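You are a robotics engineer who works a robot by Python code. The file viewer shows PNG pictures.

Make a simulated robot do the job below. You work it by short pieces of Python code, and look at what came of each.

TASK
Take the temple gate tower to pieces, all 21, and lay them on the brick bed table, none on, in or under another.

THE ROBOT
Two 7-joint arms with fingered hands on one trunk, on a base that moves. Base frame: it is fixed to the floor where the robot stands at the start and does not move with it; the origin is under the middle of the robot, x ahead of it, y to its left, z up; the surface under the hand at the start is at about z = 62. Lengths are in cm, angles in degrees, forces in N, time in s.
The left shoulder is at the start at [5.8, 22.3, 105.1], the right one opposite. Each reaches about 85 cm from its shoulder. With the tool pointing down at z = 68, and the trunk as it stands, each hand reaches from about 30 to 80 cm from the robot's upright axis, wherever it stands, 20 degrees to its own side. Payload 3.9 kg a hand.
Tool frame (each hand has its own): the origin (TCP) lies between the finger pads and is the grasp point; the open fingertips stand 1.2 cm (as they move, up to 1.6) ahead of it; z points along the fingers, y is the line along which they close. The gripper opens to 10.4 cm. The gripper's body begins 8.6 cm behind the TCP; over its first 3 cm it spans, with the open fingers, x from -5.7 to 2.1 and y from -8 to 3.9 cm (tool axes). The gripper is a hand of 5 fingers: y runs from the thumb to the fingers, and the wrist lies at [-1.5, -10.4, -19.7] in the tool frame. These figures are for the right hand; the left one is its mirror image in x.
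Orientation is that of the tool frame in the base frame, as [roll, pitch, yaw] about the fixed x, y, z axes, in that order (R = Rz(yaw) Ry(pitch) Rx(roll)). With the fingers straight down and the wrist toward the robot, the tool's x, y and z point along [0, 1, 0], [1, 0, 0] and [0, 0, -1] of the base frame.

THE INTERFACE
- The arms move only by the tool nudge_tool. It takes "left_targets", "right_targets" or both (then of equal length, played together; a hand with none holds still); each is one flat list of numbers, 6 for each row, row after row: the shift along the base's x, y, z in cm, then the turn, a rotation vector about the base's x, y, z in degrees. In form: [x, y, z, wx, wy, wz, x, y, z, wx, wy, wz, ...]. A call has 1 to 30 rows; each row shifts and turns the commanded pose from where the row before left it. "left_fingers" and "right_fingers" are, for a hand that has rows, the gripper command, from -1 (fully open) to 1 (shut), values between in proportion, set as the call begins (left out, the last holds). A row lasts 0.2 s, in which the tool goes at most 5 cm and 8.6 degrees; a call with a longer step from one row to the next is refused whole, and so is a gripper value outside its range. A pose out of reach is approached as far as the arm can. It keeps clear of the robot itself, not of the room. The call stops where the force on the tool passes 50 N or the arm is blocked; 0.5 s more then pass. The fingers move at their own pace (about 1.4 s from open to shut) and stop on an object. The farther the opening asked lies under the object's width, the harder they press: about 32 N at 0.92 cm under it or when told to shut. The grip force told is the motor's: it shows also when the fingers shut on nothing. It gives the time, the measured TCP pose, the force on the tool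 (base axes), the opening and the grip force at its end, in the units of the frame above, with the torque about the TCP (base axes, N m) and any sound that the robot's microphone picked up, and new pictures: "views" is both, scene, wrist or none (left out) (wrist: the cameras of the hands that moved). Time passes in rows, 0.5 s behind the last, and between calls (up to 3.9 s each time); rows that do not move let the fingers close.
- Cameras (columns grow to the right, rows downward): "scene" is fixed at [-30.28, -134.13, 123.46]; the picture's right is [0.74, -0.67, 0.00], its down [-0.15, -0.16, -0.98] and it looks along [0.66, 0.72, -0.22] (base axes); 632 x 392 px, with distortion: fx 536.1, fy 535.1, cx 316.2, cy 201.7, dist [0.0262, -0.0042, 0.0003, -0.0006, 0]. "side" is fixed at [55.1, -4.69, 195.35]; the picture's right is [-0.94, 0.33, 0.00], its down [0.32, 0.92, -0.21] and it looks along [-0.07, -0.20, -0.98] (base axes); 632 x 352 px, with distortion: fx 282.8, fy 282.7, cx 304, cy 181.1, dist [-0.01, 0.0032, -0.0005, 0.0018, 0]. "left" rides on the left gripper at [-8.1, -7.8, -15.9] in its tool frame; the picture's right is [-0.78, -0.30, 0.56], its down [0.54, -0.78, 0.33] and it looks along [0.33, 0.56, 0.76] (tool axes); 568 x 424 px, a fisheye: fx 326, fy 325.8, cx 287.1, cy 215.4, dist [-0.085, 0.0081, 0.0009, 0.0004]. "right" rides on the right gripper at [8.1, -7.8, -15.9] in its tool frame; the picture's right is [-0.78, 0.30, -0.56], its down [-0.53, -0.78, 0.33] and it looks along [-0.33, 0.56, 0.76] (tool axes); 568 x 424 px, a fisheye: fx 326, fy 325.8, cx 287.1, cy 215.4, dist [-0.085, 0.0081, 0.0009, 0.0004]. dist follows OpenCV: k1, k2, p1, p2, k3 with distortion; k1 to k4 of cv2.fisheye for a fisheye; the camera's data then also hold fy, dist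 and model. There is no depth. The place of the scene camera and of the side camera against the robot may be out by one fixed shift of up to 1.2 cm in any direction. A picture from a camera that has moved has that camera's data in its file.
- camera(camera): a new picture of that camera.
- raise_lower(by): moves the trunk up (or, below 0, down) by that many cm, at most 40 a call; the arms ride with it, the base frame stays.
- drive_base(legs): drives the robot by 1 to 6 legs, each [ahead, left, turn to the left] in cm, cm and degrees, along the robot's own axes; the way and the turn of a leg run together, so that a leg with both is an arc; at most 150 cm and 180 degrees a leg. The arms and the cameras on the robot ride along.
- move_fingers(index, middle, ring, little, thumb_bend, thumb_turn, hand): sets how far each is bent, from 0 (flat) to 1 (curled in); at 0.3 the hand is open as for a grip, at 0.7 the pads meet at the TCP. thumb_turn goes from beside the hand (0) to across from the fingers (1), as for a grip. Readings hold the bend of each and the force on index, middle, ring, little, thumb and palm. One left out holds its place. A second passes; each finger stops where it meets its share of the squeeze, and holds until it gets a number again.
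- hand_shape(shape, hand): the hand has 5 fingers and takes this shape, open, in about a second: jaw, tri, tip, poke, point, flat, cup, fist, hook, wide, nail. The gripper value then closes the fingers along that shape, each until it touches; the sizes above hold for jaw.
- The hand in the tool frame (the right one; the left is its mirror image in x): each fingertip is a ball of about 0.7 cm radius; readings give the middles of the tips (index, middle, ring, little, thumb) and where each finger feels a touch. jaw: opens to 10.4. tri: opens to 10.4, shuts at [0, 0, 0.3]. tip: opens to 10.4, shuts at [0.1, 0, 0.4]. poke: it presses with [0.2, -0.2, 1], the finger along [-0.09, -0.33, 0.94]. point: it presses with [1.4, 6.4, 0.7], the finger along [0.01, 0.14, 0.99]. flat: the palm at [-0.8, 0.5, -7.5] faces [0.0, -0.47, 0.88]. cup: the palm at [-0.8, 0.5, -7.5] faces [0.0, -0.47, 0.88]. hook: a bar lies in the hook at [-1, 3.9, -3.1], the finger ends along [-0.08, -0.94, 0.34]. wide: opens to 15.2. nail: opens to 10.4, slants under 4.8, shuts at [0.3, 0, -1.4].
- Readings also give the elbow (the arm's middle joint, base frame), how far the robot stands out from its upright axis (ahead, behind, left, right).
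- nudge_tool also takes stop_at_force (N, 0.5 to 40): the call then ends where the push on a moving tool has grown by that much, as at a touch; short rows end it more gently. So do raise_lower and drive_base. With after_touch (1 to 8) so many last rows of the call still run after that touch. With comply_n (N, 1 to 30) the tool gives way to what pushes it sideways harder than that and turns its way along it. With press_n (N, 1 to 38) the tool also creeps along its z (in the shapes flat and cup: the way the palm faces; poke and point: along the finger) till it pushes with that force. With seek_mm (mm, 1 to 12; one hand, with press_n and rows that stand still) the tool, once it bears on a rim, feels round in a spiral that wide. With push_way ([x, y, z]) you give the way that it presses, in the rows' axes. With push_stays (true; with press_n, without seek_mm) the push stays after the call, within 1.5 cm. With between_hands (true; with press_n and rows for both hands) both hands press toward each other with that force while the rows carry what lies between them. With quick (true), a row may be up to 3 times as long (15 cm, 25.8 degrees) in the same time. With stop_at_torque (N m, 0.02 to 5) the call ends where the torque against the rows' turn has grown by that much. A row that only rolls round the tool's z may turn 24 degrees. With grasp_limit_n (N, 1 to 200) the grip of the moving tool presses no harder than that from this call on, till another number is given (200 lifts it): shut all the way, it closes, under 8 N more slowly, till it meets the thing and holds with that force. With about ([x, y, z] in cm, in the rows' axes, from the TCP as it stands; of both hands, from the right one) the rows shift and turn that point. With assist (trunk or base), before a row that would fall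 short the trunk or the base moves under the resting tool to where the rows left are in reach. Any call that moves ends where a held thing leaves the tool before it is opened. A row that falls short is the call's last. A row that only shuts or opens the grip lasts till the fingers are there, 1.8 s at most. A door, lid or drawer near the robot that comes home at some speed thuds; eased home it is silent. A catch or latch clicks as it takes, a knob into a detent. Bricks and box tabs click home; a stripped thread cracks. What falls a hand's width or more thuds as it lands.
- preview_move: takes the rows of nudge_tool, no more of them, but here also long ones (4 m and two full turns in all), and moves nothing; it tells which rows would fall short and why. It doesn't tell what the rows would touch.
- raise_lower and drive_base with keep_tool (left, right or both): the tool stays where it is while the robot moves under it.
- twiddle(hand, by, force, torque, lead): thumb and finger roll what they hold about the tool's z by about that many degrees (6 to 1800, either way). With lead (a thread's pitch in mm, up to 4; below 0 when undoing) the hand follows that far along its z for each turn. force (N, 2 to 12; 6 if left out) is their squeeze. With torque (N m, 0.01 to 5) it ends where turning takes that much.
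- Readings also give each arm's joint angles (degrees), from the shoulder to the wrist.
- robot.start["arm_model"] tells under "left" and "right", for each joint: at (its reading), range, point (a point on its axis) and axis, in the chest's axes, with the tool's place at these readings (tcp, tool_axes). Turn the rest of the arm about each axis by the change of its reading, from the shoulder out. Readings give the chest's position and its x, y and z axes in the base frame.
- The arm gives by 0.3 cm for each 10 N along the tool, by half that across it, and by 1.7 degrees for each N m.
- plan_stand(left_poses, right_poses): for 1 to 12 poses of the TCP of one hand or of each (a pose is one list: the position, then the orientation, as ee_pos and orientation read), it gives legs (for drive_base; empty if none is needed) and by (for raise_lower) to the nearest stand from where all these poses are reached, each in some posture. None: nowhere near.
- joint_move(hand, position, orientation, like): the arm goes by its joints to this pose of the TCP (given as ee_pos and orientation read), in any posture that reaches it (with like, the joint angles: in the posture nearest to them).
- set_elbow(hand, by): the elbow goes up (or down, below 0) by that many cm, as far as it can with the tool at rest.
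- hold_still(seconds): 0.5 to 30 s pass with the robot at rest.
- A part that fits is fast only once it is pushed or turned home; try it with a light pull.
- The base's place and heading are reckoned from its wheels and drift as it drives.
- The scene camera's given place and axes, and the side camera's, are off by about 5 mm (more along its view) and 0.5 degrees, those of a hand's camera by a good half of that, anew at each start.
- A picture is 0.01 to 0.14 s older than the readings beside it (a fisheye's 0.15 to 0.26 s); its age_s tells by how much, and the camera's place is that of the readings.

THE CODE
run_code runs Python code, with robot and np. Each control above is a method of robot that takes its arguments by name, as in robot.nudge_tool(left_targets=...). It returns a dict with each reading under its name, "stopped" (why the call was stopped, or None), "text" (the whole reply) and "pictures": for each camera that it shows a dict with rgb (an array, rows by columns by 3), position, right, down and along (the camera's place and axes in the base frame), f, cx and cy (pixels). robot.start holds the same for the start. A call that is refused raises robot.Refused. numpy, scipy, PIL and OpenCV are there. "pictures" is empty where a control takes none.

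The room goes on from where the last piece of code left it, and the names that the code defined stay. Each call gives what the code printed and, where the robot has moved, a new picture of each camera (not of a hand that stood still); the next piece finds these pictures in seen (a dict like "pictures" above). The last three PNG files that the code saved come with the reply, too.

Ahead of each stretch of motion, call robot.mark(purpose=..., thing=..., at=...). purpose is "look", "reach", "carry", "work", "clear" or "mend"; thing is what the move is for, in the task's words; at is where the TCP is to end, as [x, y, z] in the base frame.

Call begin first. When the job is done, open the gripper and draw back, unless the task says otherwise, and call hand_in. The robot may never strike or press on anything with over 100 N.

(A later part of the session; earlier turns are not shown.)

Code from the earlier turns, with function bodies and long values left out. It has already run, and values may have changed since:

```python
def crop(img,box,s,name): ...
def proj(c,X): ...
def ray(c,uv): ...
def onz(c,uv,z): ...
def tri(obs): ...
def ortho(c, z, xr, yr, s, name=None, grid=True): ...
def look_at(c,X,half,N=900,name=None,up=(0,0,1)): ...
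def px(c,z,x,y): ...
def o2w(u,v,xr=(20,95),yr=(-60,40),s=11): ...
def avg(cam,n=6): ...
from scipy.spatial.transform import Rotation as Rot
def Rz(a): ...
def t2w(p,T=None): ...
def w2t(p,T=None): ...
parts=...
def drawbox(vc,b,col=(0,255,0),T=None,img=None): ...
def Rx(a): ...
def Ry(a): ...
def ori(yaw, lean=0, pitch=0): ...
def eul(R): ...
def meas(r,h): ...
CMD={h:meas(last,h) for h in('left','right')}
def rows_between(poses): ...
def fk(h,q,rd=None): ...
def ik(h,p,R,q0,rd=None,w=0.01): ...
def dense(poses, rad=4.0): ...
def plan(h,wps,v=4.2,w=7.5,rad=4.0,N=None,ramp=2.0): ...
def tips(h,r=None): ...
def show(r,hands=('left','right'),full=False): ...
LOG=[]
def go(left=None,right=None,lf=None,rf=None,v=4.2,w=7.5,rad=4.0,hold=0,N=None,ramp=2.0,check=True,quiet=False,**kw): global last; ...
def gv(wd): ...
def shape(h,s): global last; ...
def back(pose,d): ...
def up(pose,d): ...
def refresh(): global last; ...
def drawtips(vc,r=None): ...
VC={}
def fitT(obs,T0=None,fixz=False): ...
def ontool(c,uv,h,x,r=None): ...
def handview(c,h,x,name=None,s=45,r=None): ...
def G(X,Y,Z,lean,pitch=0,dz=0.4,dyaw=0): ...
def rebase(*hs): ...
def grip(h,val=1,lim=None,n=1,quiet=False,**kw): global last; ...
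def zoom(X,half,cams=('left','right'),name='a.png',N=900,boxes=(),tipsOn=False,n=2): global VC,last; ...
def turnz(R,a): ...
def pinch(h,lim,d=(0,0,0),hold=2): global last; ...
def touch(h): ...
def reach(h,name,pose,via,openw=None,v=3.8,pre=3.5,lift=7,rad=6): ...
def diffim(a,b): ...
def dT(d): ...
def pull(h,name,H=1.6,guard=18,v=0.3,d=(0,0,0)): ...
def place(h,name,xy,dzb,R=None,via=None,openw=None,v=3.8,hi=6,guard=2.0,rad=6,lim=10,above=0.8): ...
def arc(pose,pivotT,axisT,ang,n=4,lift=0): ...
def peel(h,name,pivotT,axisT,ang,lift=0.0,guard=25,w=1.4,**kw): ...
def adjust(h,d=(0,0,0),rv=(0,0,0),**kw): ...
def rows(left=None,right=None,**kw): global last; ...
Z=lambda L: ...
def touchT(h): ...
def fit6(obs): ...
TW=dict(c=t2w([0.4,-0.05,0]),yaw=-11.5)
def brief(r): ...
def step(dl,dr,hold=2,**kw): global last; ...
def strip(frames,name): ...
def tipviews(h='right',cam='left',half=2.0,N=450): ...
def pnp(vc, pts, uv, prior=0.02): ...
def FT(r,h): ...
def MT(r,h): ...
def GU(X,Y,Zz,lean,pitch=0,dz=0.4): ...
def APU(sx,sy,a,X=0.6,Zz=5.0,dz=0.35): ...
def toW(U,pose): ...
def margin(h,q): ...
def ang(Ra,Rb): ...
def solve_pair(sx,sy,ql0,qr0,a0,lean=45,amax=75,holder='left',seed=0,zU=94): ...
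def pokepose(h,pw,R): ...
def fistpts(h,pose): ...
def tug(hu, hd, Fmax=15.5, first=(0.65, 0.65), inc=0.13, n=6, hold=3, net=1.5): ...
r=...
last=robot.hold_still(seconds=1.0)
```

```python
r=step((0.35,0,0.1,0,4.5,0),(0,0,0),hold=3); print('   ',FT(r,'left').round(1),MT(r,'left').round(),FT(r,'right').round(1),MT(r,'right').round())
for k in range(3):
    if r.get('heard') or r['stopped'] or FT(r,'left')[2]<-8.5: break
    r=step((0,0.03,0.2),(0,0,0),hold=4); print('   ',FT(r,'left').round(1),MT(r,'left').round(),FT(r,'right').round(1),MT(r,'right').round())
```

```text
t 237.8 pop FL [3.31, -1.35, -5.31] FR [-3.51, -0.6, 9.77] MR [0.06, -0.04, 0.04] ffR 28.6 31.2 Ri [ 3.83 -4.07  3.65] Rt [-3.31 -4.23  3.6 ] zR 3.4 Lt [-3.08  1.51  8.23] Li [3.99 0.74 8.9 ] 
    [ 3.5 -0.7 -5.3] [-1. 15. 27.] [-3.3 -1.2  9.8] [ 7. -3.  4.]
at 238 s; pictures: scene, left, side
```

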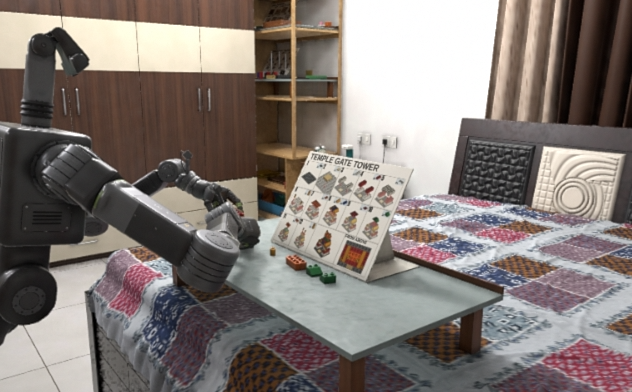

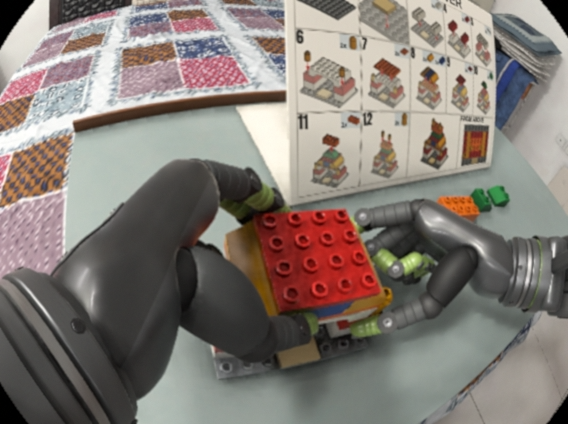

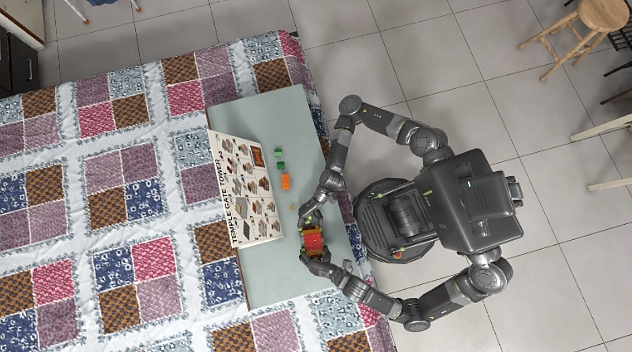

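```python
print(last['left_wrist_force'])
last=robot.hold_still(seconds=1.0); LOG.append(last); brief(last); print(FT(last,'left'),MT(last,'left'),last['left_wrist_force'])
zoom(t2w([0,-1,5]),8,cams=('left','right'),name='a.png',N=900,n=4)
```

```text
[2.6, -1.7, -4.3]
t 238.8  FL [3.72, -1.12, -4.8] FR [-2.66, -0.25, 9.41] MR [0.06, -0.1, 0.04] ffR 28.9 31.1 Ri [ 3.81 -4.05  3.64] Rt [-3.33 -4.24  3.61] zR 3.4 Lt [-3.09  1.51  8.25] Li [4.05 0.76 8.96] 
[ 3.86 -0.42 -4.8 ] [-1.57 13.95 24.  ] [3.5, -2.0, -4.8]
at 239 s; pictures: scene, side, a.png
```

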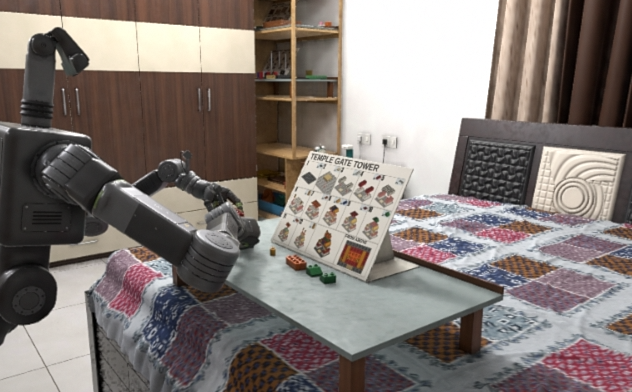

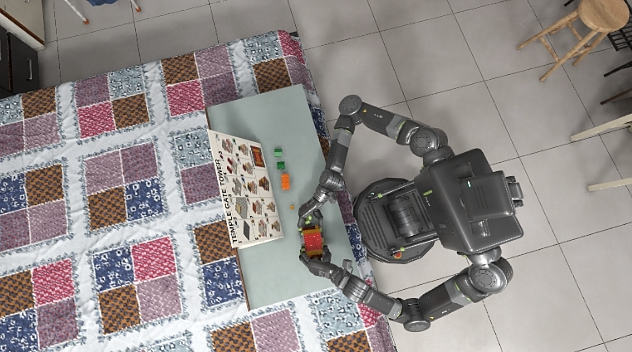

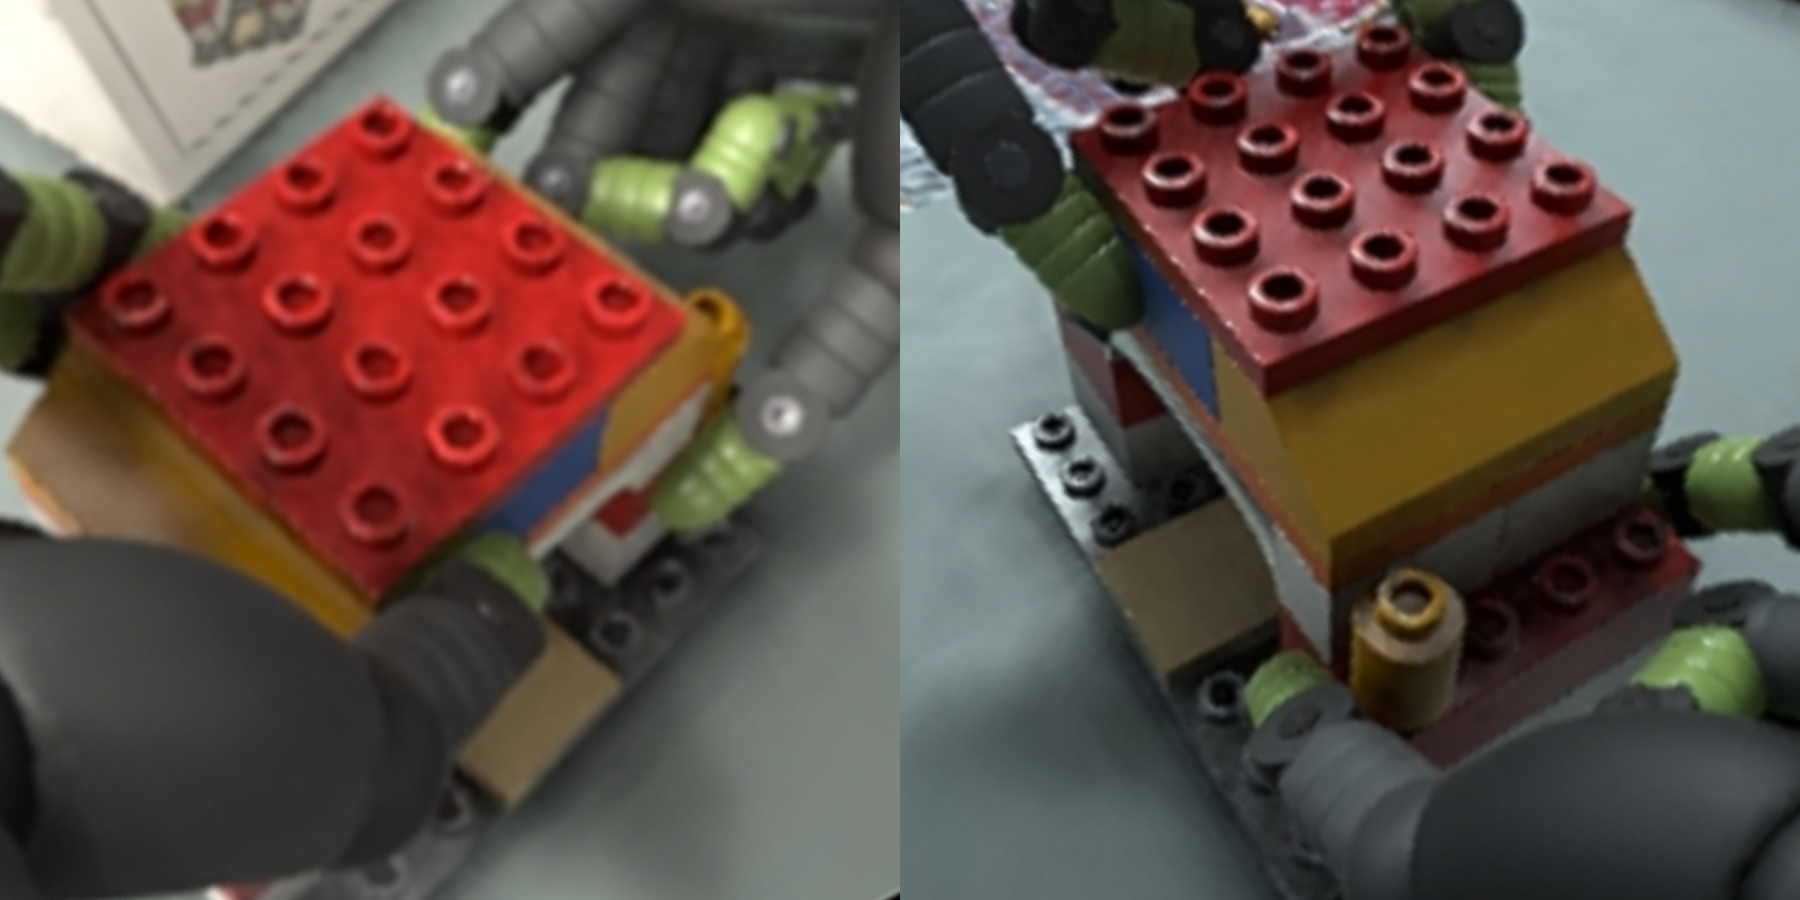

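```python
r=step((0.15,0,0.15,0,0.7,1.5),(0,0,0),hold=3); print('   ',FT(r,'left').round(1),MT(r,'left').round(),FT(r,'right').round(1),MT(r,'right').round())
```

```text
t 239.8  FL [0.63, -1.71, -6.08] FR [-1.7, 0.32, 9.98] MR [0.06, -0.06, 0.03] ffR 29.6 31.3 Ri [ 3.84 -4.01  3.68] Rt [-3.3  -4.2   3.63] zR 3.43 Lt [-3.01  1.39  8.56] Li [4.1  0.77 9.09] 
    [ 0.9 -1.6 -6.1] [ 3. 10.  0.] [-1.7  0.  10. ] [ 7. -5.  3.]
at 240 s; pictures: scene, side
```

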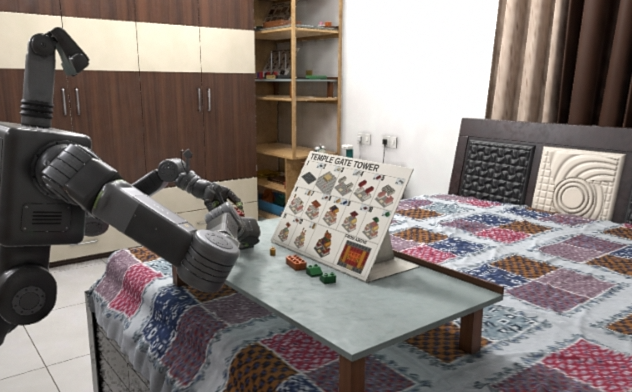

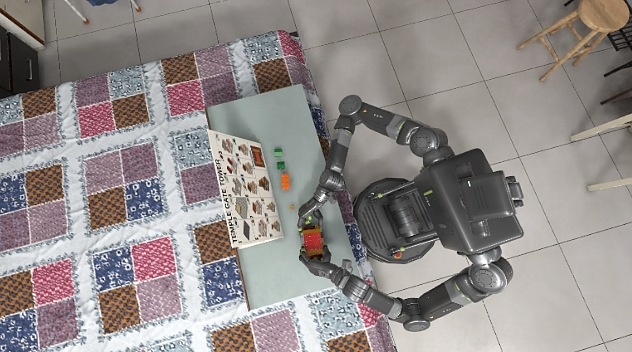

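```python
for k in range(5):
    r=step((0.02,0.08,0.17,-0.3,0.2,0),(0,0,-0.06),hold=6); Fl=FT(r,'left'); Ml=MT(r,'left'); F=-Fl[2]-0.7
    Mx=F*1.2+Fl[1]*3.75-Ml[0]
    print('   ',Fl.round(1),Ml.round(),FT(r,'right').round(1),'F',round(F,1),'Mx',round(Mx),'My',round(Ml[1]+Fl[0]*3.75),'end',r['left_wrist_force'])
    if r.get('heard') or r['stopped']: break
```

```text
t 241.4  FL [0.37, -3.18, -7.68] FR [-0.32, 1.63, 10.82] MR [0.09, -0.08, 0.07] ffR 29.5 30.0 Ri [ 3.97 -3.77  3.93] Rt [-3.23 -4.02  3.77] zR 3.56 Lt [-3.19  1.39  8.78] Li [3.97 0.71 9.3 ] 
    [ 0.9 -3.1 -7.7] [  6.  -6. -10.] [-0.6  1.5 10.8] F 7.0 Mx -9 My -2 end [0.1, -2.0, -8.1]
t 242.9  FL [-0.14, -4.61, -9.19] FR [0.16, 3.82, 11.21] MR [0.09, -0.04, 0.08] ffR 29.5 29.9 Ri [ 3.94 -3.91  3.99] Rt [-3.27 -4.12  3.81] zR 3.61 Lt [-3.21  1.25  8.99] Li [3.94 0.58 9.47] 
    [ 0.7 -4.6 -9.2] [  5. -12.  -8.] [-0.5  3.8 11.2] F 8.5 Mx -12 My -10 end [-0.1, -4.5, -9.0]
t 244.4  FL [-1.01, -5.31, -10.61] FR [0.99, 4.13, 12.35] MR [0.13, 0.0, 0.08] ffR 29.4 29.4 Ri [ 3.91 -3.86  4.  ] Rt [-3.3  -4.1   3.82] zR 3.62 Lt [-3.17  1.4   9.15] Li [3.99 0.75 9.62] 
    [ -0.   -5.4 -10.6] [  9. -17.  -9.] [ 0.2  4.2 12.4] F 9.9 Mx -18 My -17 end [-1.1, -5.6, -10.7]
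t 245.9 pop, pop, pop FL [-0.51, -5.35, -11.64] FR [0.1, 4.54, 13.85] MR [0.09, -0.02, 0.09] ffR 29.0 29.8 Ri [ 3.81 -3.62  4.08] Rt [-3.44 -3.92  3.9 ] zR 3.7 Lt [-3.12  1.3   9.26] Li [4.01 0.75 9.66] 
    [  0.5  -5.4 -11.6] [ 10. -22. -13.] [-0.7  4.5 13.8] F 10.9 Mx -17 My -20 end [-0.2, -5.0, -11.2]
at 246 s; pictures: scene, right, left, side
```

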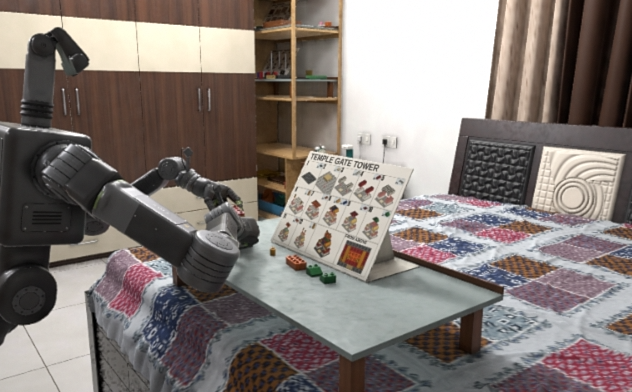

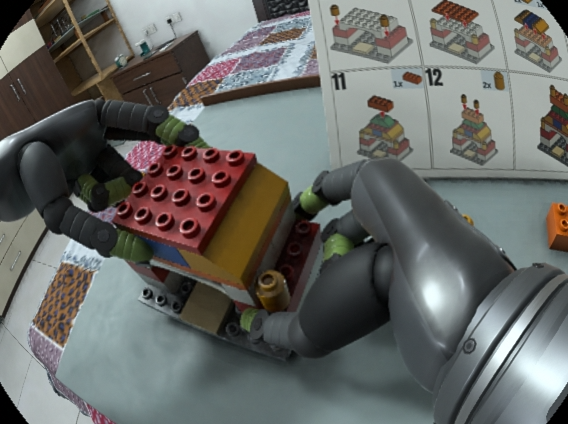

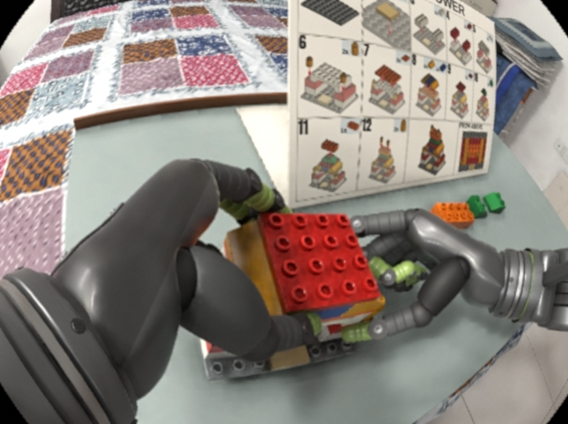

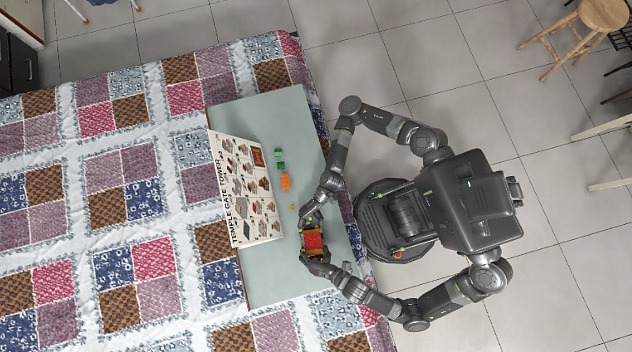

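```python
print(last['text'][-700:])
zoom(t2w([0,-3,5]),6,cams=('right',),name='a.png',N=1300,n=8)
zoom(t2w([0,0,5]),8,cams=('left','scene'),name='b.png',N=900,n=8)
```

```text
9.8, 0.0]
right_fingertips: [[0.61, 3.84, 0.39], [-0.86, -0.28, -5.92], [-2.47, -0.41, -6.51], [-3.66, -0.58, -7.07], [0.62, -3.42, 0.3]]
right_touch: [[0.57, 3.41, 0.4], -, -, -, [0.58, -2.84, 0.26]]
right_joint angles: [50.9, 53.3, -59.6, 117.6, -149.0, 34.8, -81.8]
right_elbow: [20.4, -47.28, 90.13]
left joints allow a turn about the tool's z of: [190.0, -140.0]
right joints allow a turn about the tool's z of: [320.0, -150.0]
trunk travel left (down, up): [-17.5, 21.7]
robot x, y, heading: [-0.1, -0.04, -0.1]
stands out: [60.6, 42.4, 40.3, 55.2]
chest position: [2.03, -0.09, 105.65]
chest axes: [[0.9857, 0.0001, -0.1682], [0.0, 1.0, 0.0008], [0.1682, -0.0008, 0.9857]]
heard: pop, pop, pop
at 246 s; pictures: a.png, b.png
```

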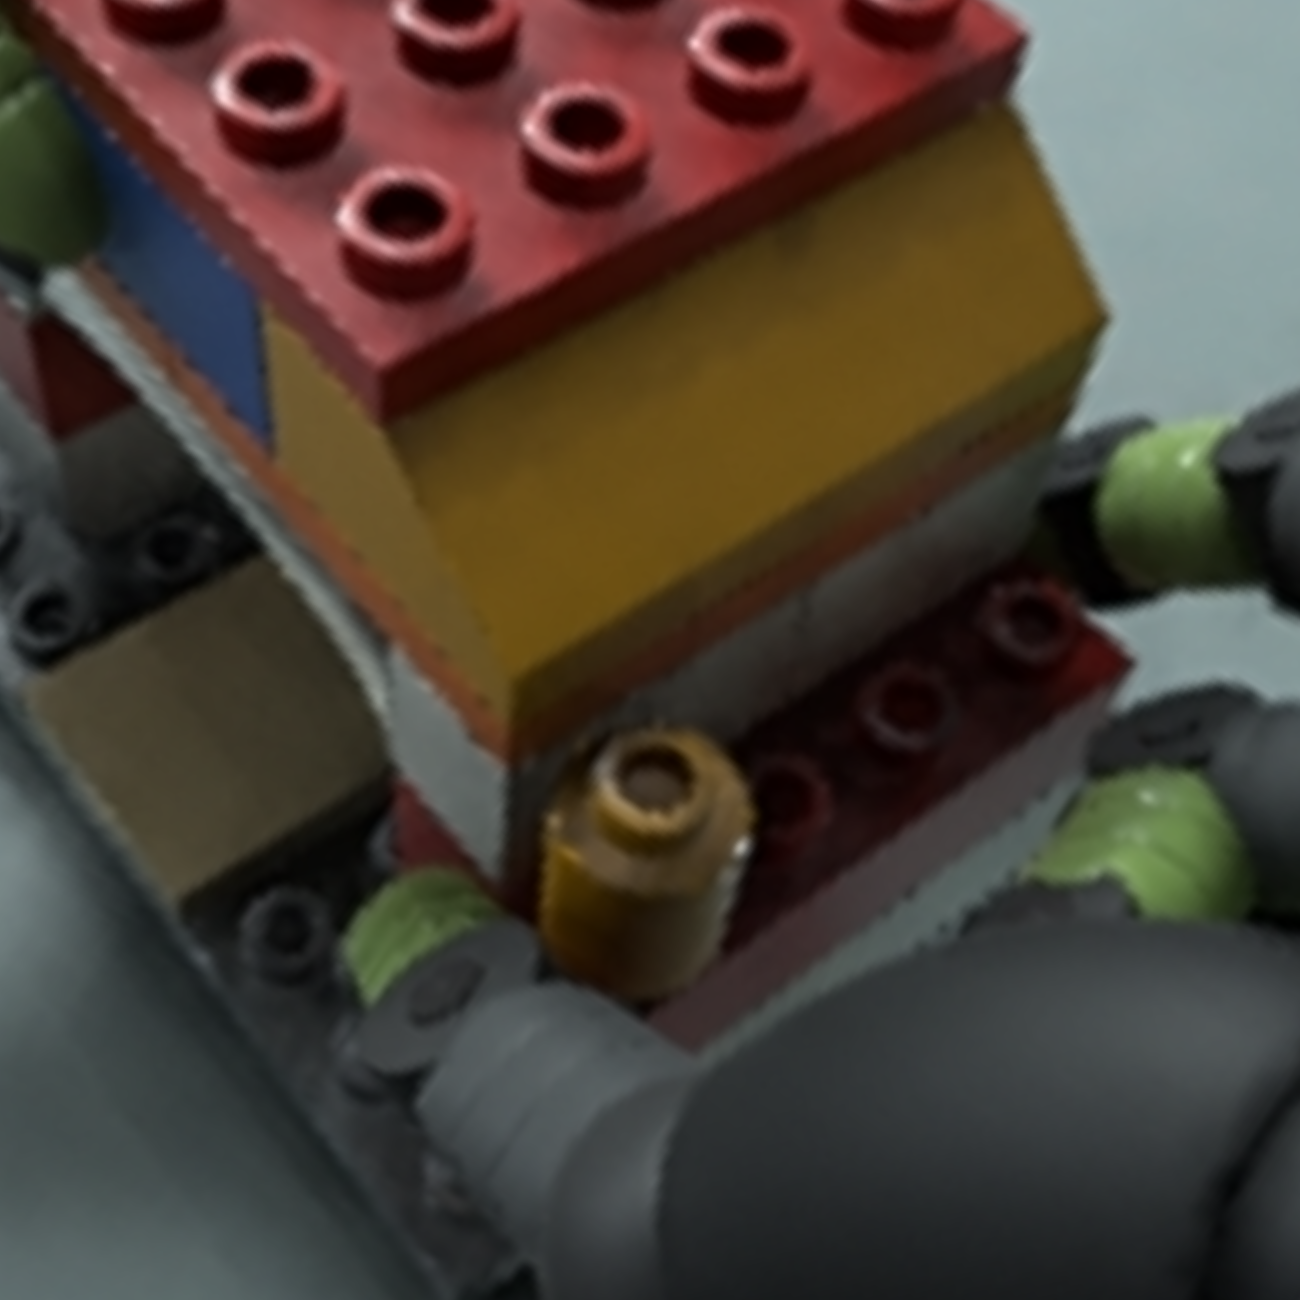

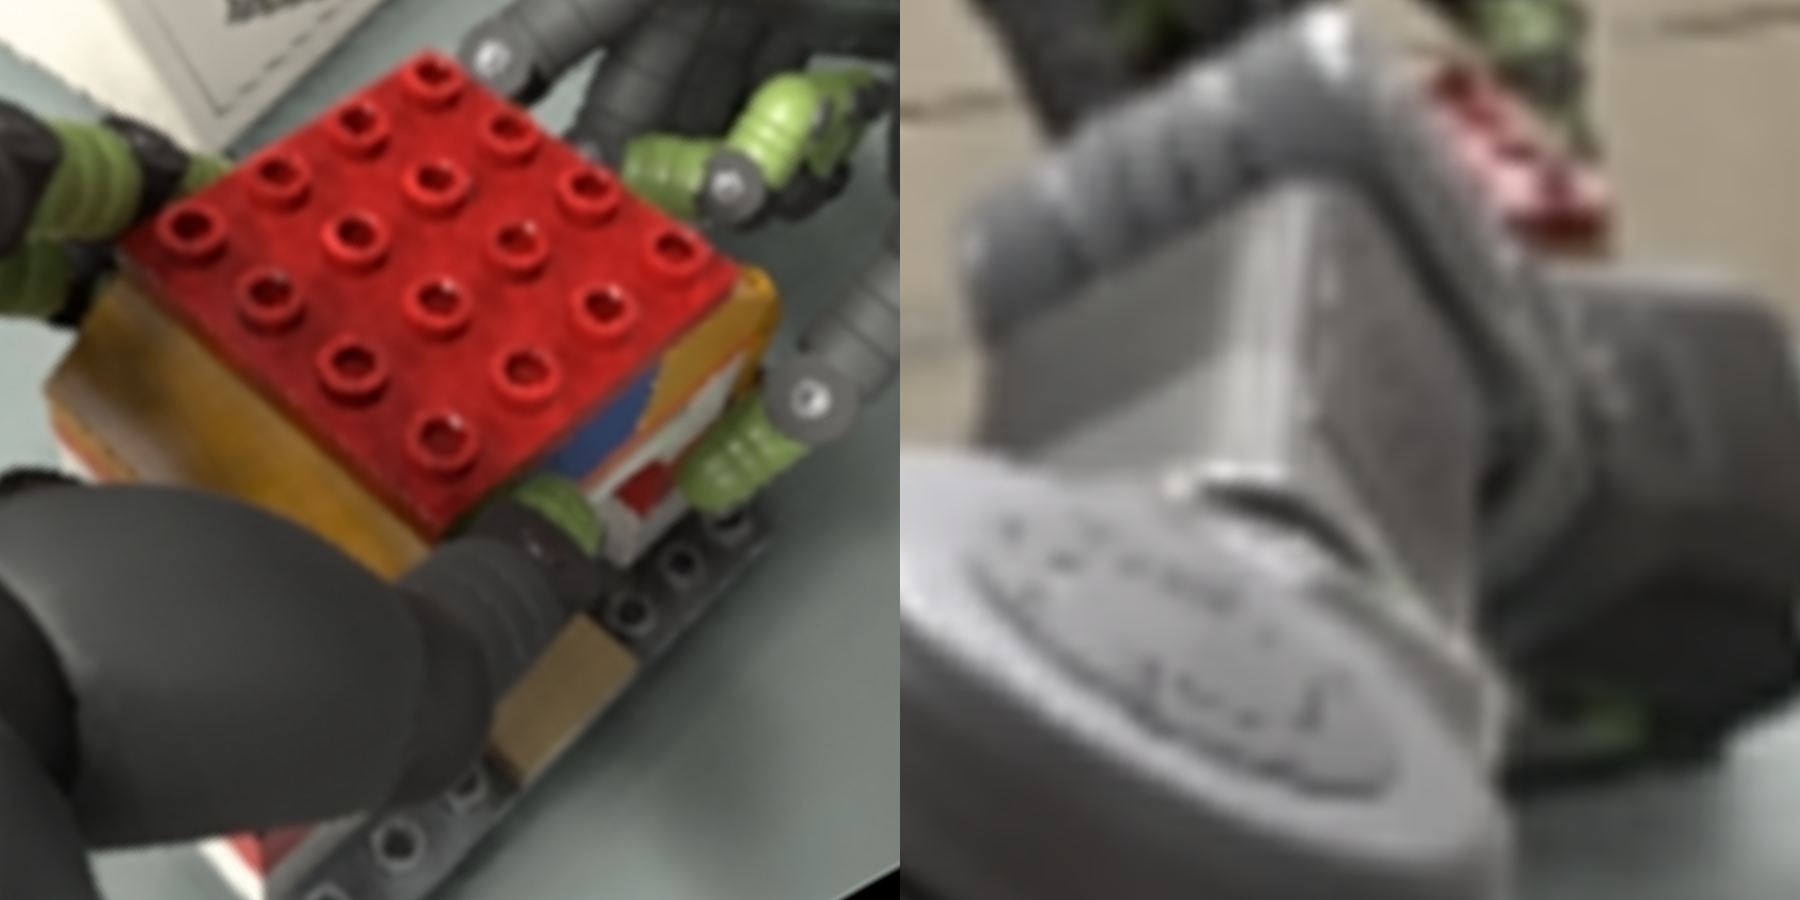

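```python
def GT(X,Y,Zz,lean,tilt,dz=0.35,T=None):
    # tips' mid point in the tower frame; tilt>0: rotation about the tower's Y, body toward the robot (thumb lower than fingers)
    R=Rz(TW['yaw'])@Rot.from_rotvec([0,-tilt,0],degrees=True).as_matrix()@ori(0,lean,0)
    return (t2w([X,Y,Zz])-dz*R[:,2],R)
qL=np.array(last['left_joint angles']); qR=np.array(last['right_joint angles'])
pB=G(0,-4.3,3.0,-56); camR=pB[0]+pB[1]@[8.1,-7.8,-15.9]; wR=pB[0]+pB[1]@[-1.5,-10.4,-19.7]
print('B',ik('right',*pB,qR))
for X,lean,tilt in((0,15,12),(0,20,12),(0,15,25),(3.2,15,12),(3.2,15,25),(3.2,15,42),(3.2,20,42)):
    p=GT(X,-2.1,7.5,lean,tilt); q,e=ik('left',*p,qL); camL=p[0]+p[1]@[-8.1,-7.8,-15.9]
    print(X,lean,tilt,q.round(),round(e,2),'cam-cam',np.linalg.norm(camL-camR).round(1),'camL-wristR',np.linalg.norm(camL-wR).round(1),'wrist',(p[0]+p[1]@[1.5,-10.4,-19.7]).round())
p=GT(0,-2.1,7.5,15,12)
for nm,t in(('i',[-0.6,3.6,0.4]),('m',[1.1,3.6,0.4]),('r',[2.75,3.6,0.0]),('l',[4.25,3.4,-1.55]),('t',[0,-3.5,0.3])): print(nm,w2t(p[0]+p[1]@t).round(2))
```

```text
B (array([  48.13,   53.24,  -58.03,  116.8 , -149.94,   32.91,  -78.87]), np.float64(0.0024744323845878762))
0 15 12 [ 60.  12. -55. 110.  20. -84.  60.] 0.02 cam-cam 9.5 camL-wristR 19.1 wrist [ 40.   3. 100.]
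0 20 12 [ 57.  14. -52. 111.  22. -80.  59.] 0.01 cam-cam 10.9 camL-wristR 20.6 wrist [ 40.   4. 100.]
0 15 25 [ 51.  14. -55. 115.   4. -76.  58.] 0.02 cam-cam 10.3 camL-wristR 18.2 wrist [36.  3. 97.]
3.2 15 12 [ 62.  11. -54. 103.  21. -80.  57.] 0.01 cam-cam 8.8 camL-wristR 19.2 wrist [ 43.   2. 100.]
3.2 15 25 [ 54.  12. -54. 109.   6. -72.  57.] 0.02 cam-cam 8.5 camL-wristR 17.7 wrist [40.  3. 97.]
3.2 15 42 [ 40.  11. -51. 111. -17. -55.  55.] 0.03 cam-cam 10.6 camL-wristR 16.8 wrist [37.  3. 91.]
3.2 20 42 [ 37.  11. -47. 111. -11. -49.  52.] 0.03 cam-cam 11.8 camL-wristR 18.4 wrist [37.  5. 90.]
i [ 3.5  -2.69  8.35]
m [ 3.59 -1.05  7.92]
r [3.6  0.65 7.88]
l [3.17 2.5  8.93]
t [-3.43 -2.09  6.82]
at 246 s; pictures: none, as the robot has not moved
```

```python
zoom(t2w([0,0,4.5]),8,name='a.png',N=800)
zoom(t2w([0,0,4.5]),14,cams=('scene','side'),name='b.png',N=700)
show(last,full=True)
```

```text
heard pop, pop, pop
L p [53.04 -2.81 85.67] T [-0.04  1.57  9.42] err [-0.26 -0.36 -0.27] [ 0.4 -0.  -0.2] F [-0.2, -5.0, -11.2] M [0.06, -0.23, -0.13] w 4.96 g 32.1 ff [15.3, 14.2, 0.1, 0.1, 29.0, 0.0]
   tipsT [[4.01, 0.75, 9.66], [3.83, 1.89, 8.45], [-0.67, 8.17, 11.84], [-0.6, 9.36, 11.4], [-3.12, 1.3, 9.26]] q [49.6, 21.1, -35.6, 106.4, 51.8, -66.0, 57.0]
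R p [51.99 -8.71 79.95] T [ 0.   -4.42  3.7 ] err [0.01 0.6  1.21] [ 0.8 -2.1  1.9] F [0.8, 3.5, 14.4] M [0.09, -0.02, 0.09] w 5.06 g 32.0 ff [29.0, 0.0, 0.1, 0.1, 29.8, 0.0]
   tipsT [[3.81, -3.62, 4.08], [-0.21, -9.68, 6.55], [-0.26, -11.12, 5.61], [-0.37, -12.29, 4.99], [-3.44, -3.92, 3.9]] q [50.9, 53.3, -59.6, 117.6, -149.0, 34.8, -81.8]
at 246 s; pictures: a.png, b.png
```

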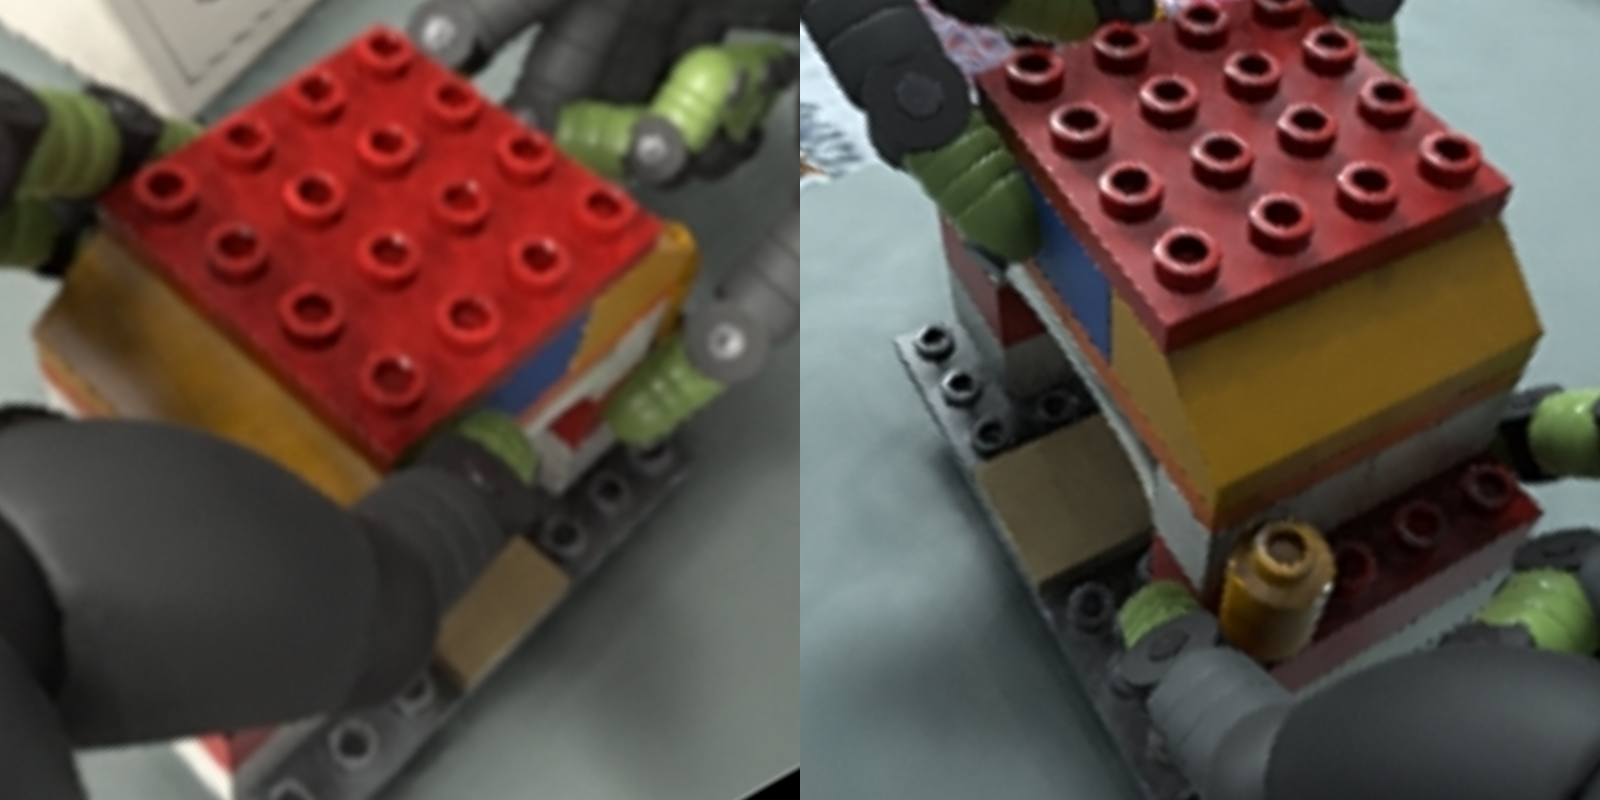

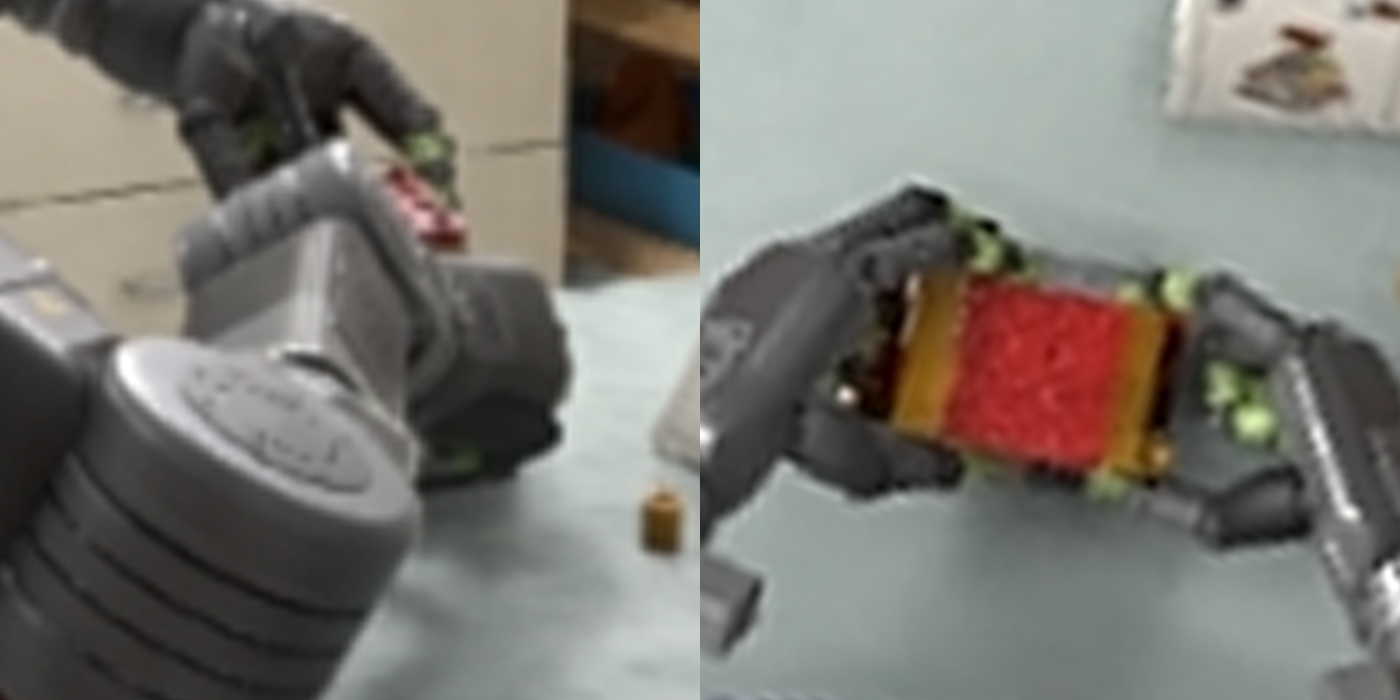

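```python
robot.mark(purpose='work',thing='temple gate tower',at=[float(x) for x in CMD['left'][0]+dT([0,-0.4,-1.85])])
pl,Rl=CMD['left']; pr,Rr=CMD['right']
r=go(left=[(pl+dT([0,-0.35,-1.85]),Rl)],right=[(pr+dT([0,0,0.6]),Rr)],N=6,hold=2)
print(FT(r,'left'),FT(r,'right'))
show(r,full=True)
zoom(t2w([0,0,4.5]),8,name='a.png',N=800)
```

```text
L p [53.17 -2.64 84.51] T [0.06 1.77 8.26] err [-0.07  0.15  0.42] [-0.2 -0.8 -0.2] F [-0.6, 6.0, 1.8] M [-0.1, -0.19, -0.15] w 4.95 g 31.8 ff [15.5, 13.7, 0.1, 0.0, 30.3, 0.0]
R p [52.08 -9.01 79.87] T [ 0.14 -4.7   3.62] err [0.1  0.3  0.53] [ 0.1 -1.1  1.6] F [0.6, -2.5, 5.3] M [0.02, 0.25, 0.1] w 5.02 g 31.9 ff [30.1, 0.1, 0.0, 0.0, 29.4, 0.1]
[-1.11  5.08  2.67] [ 0.81 -2.57  4.64]
L p [53.17 -2.64 84.51] T [0.06 1.77 8.26] err [-0.07  0.15  0.42] [-0.2 -0.8 -0.2] F [-0.6, 6.0, 1.8] M [-0.1, -0.19, -0.15] w 4.95 g 31.8 ff [15.5, 13.7, 0.1, 0.0, 30.3, 0.0]
   tipsT [[4.11, 0.94, 8.56], [3.82, 2.24, 7.41], [-0.6, 8.38, 10.63], [-0.53, 9.56, 10.18], [-3.08, 1.4, 8.14]] q [47.9, 21.3, -35.6, 105.8, 51.3, -63.7, 55.5]
R p [52.08 -9.01 79.87] T [ 0.14 -4.7   3.62] err [0.1  0.3  0.53] [ 0.1 -1.1  1.6] F [0.6, -2.5, 5.3] M [0.02, 0.25, 0.1] w 5.02 g 31.9 ff [30.1, 0.1, 0.0, 0.0, 29.4, 0.1]
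   tipsT [[3.96, -4.06, 3.78], [-0.05, -9.91, 6.55], [-0.12, -11.37, 5.64], [-0.25, -12.54, 5.04], [-3.15, -4.4, 3.6]] q [51.7, 53.8, -59.9, 117.6, -147.5, 35.8, -82.2]
at 248 s; pictures: scene, right, left, side, a.png
```

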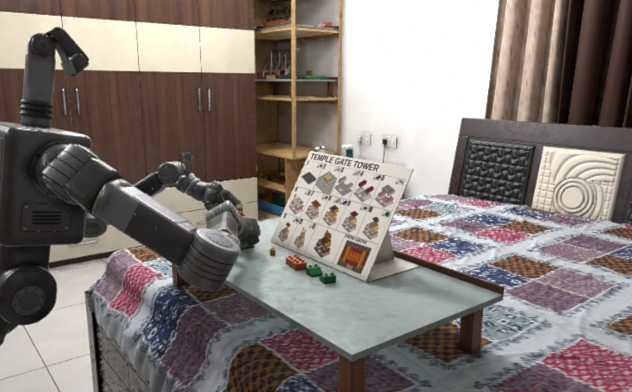

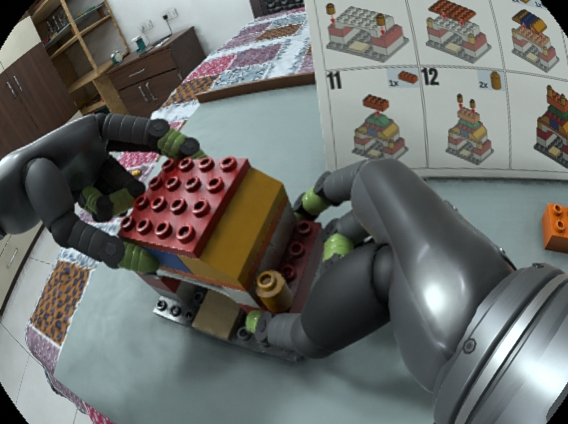

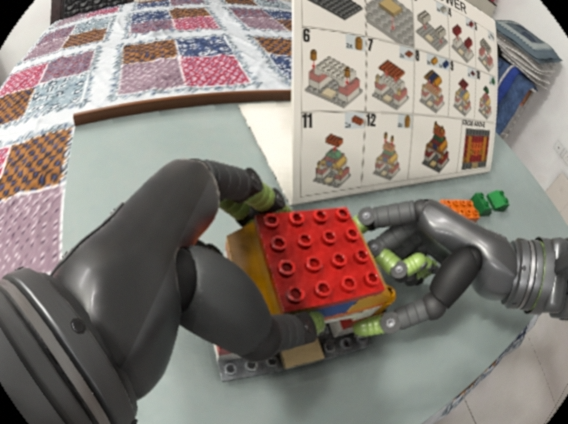

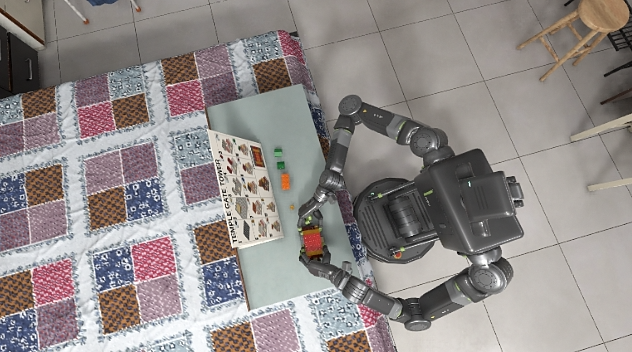

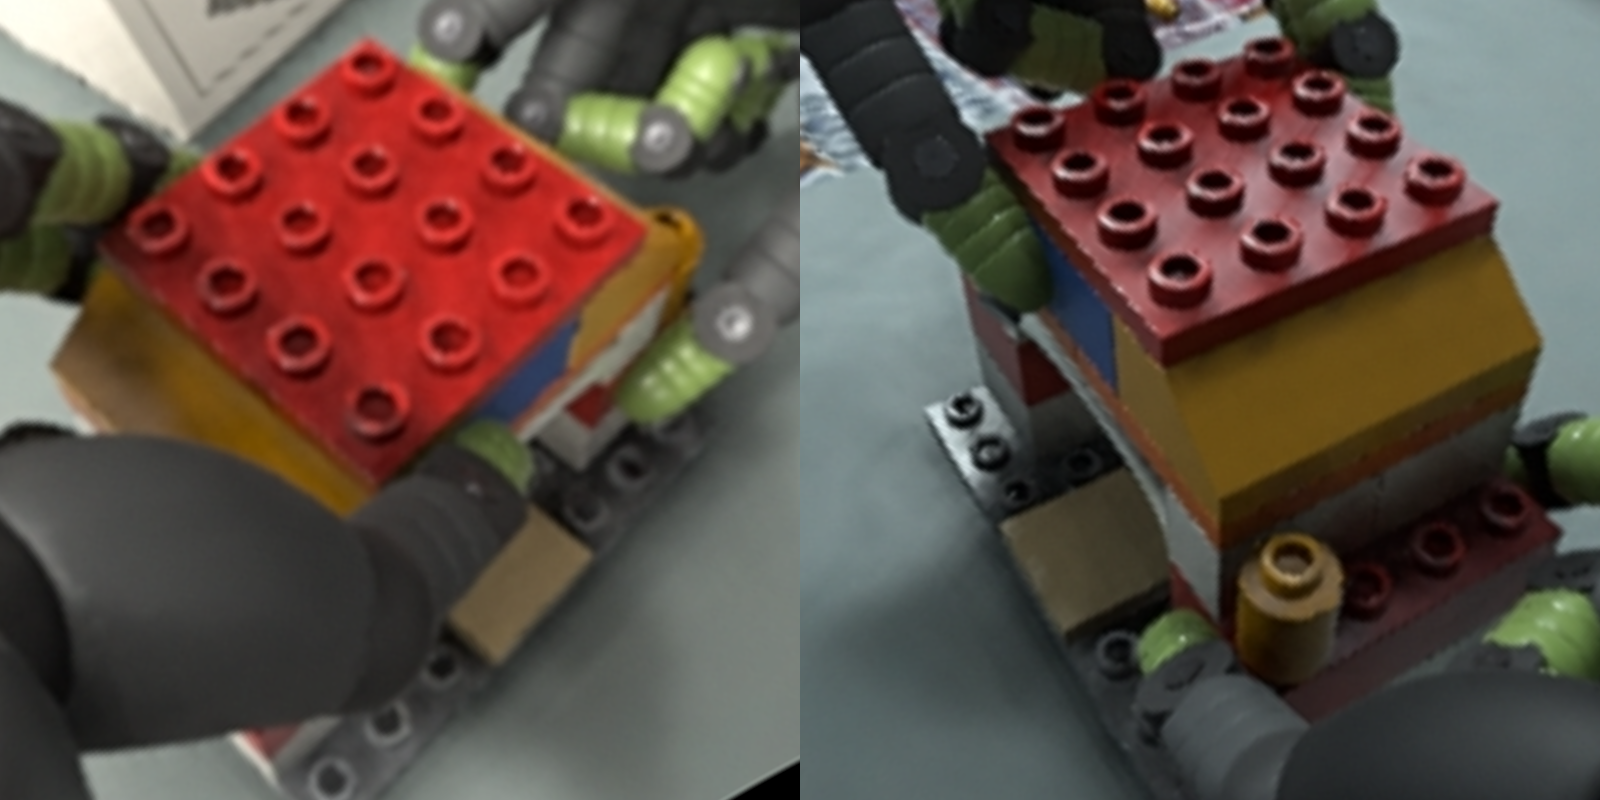

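```python
Zs=9.6+0.43
obs=[(VC['left'],[2.4,-2.4,Zs],(370,70)),(VC['left'],[-2.4,-2.4,Zs],(587,215)),(VC['left'],[-2.4,2.4,Zs],(378,407)),(VC['left'],[2.4,2.4,Zs],(158,228)),
(VC['right'],[-2.4,-2.4,Zs],(379,277)),(VC['right'],[2.4,-2.4,Zs],(636,175)),(VC['right'],[-2.4,2.4,Zs],(238,124)),(VC['right'],[2.4,2.4,Zs],(467,50)),
(VC['right'],[-4.8,-1.6,1.28],(268,637)),(VC['right'],[-4.8,1.6,1.28],(201,522)),(VC['left'],[-4.8,-1.6,1.28],(591,552)),(VC['left'],[-4.8,1.6,1.28],(493,656))]
T1=fitT(obs); print(w2t(T1['c']),T1['yaw'])
zoom(t2w([0,0,4.5]),8,name='a.png',N=800,boxes=list(parts.keys()),tipsOn=True)
print(parts.keys())
```

```text
fit [ 53.38  -4.34  76.17 -10.3 ] res [ -5.  -8.  -8.  -4.  -6.  -7.  -2.  -7.  -4.   4.  -5.   5.  -7.   4.  -4.   5. -10.   2.  -8.   8.  -3.  -5.  -2.  -4.]
[ 0.57  0.13 -0.08] -10.297979760970449
dict_keys(['base', 'tile', 'wL', 'wR', 'rL', 'rR', 'arch', 'lampL', 'lampR', 'oplate', 'blue', 'rplate', 'green', 'orange', 'finL', 'finR'])
at 248 s; pictures: a.png
```

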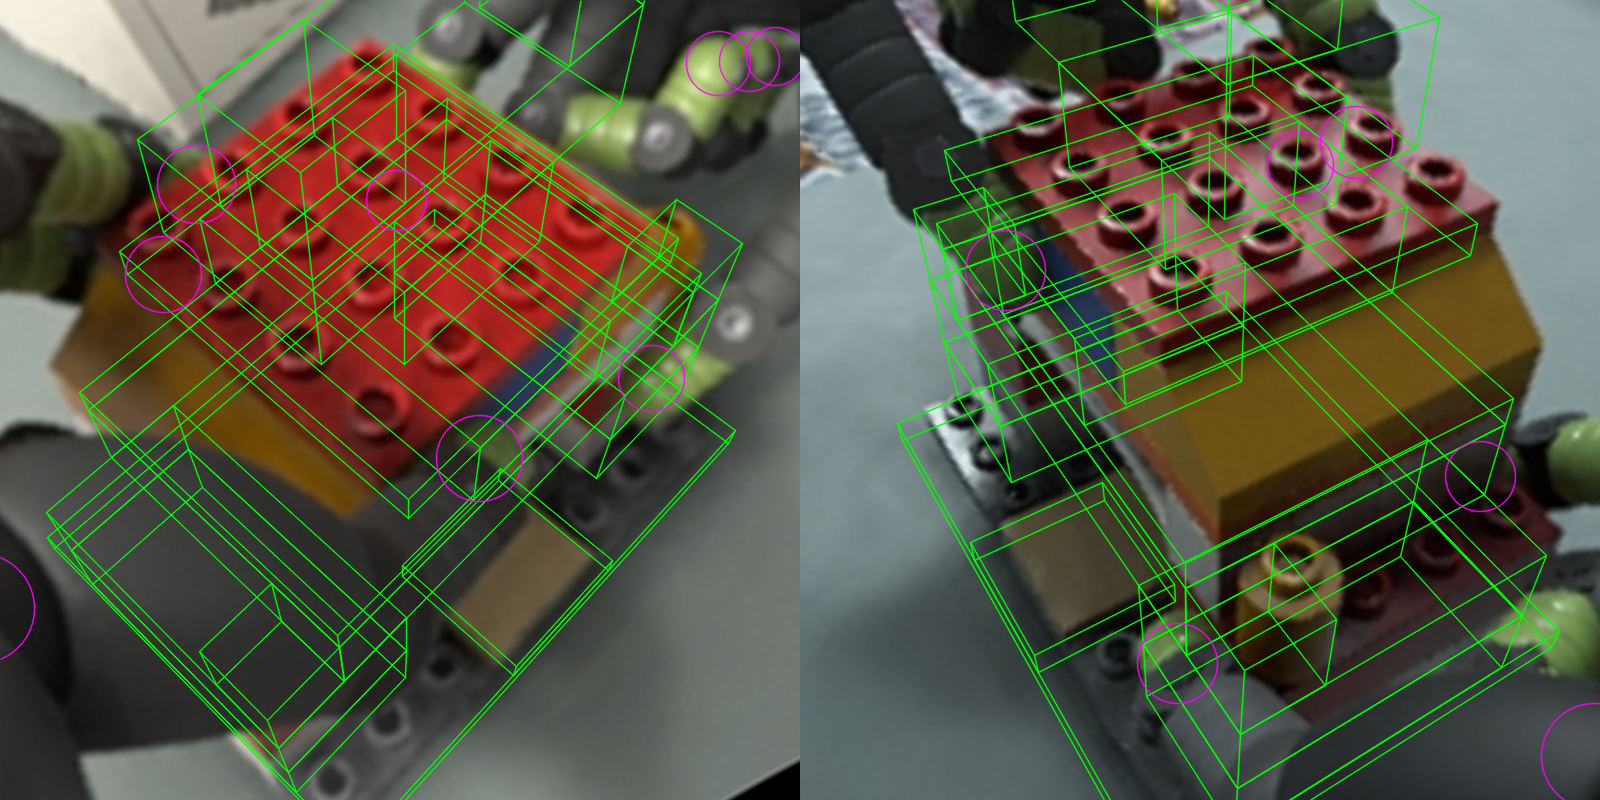

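```python
TW['c']=TW['c']+dT([0.5,0.13,0]); TW['yaw']=-10.3
print(TW)
hov=GT(-1.0,-0.4,13.4,22,12)
robot.mark(purpose='reach',thing='roof with arches',at=[float(x) for x in GT(0,-2.1,7.5,19,12)[0]])
grip('left',gv(8.8),n=2,quiet=True)
p,R=CMD['left']
r=go(left=[(p+dT([0,0.8,3.0]),R),hov],rad=2.5,v=3.5)
shape('left','jaw')
show(last,full=True)
zoom(t2w([0,0,6]),9,name='a.png',N=800,boxes=['rplate','rR','base'],tipsOn=True)
```

```text
{'c': array([53.31, -4.33, 76.25]), 'yaw': -10.3}
L p [52.18 -4.42 90.09] T [-1.09 -0.29 13.84] err [-0.03 -0.02  0.12] [ 0.1 -0.2 -0.1] F [0.1, -0.1, -0.5] M [0.02, 0.0, 0.0] w 8.96 g 0.0 ff [0.0, 0.0, 0.1, 0.0, 0.1, 0.1]
left jaw [[-0.6, 5.89, 0.38], [1.01, 5.89, 0.37], [2.79, 5.29, 0.1], [4.36, 4.75, -1.46], [-0.04, -5.89, 0.24]] [0.3, 0.3, 0.34, 0.42, 0.3, 0.97] 10.36
L p [52.18 -4.45 90.09] T [-1.09 -0.32 13.84] err [-0.03 -0.05  0.12] [ 0.1 -0.2 -0.2] F [0.1, -0.4, -0.5] M [0.0, -0.01, -0.02] w 10.36 g 0.0 ff [0.1, 0.0, 0.0, 0.1, 0.0, 0.0]
   tipsT [[4.69, -1.05, 14.96], [4.82, 0.45, 14.38], [4.33, 2.21, 13.85], [3.63, 4.25, 14.58], [-6.8, -0.42, 12.39]] q [63.9, 16.5, -48.4, 114.7, 30.7, -84.9, 60.7]
R p [52.07 -8.96 79.82] T [-0.39 -4.78  3.57] err [0.09 0.35 0.48] [-0.  -1.5  1.5] F [0.0, -1.7, 2.5] M [-0.02, 0.05, 0.08] w 5.03 g 31.9 ff [29.8, 0.0, 0.0, 0.0, 29.6, 0.1]
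   tipsT [[3.42, -4.15, 3.76], [-0.63, -9.99, 6.51], [-0.7, -11.45, 5.59], [-0.83, -12.62, 4.99], [-3.7, -4.4, 3.59]] q [51.4, 53.6, -59.8, 117.8, -148.1, 35.9, -82.0]
at 253 s; pictures: scene, left, side, a.png
```

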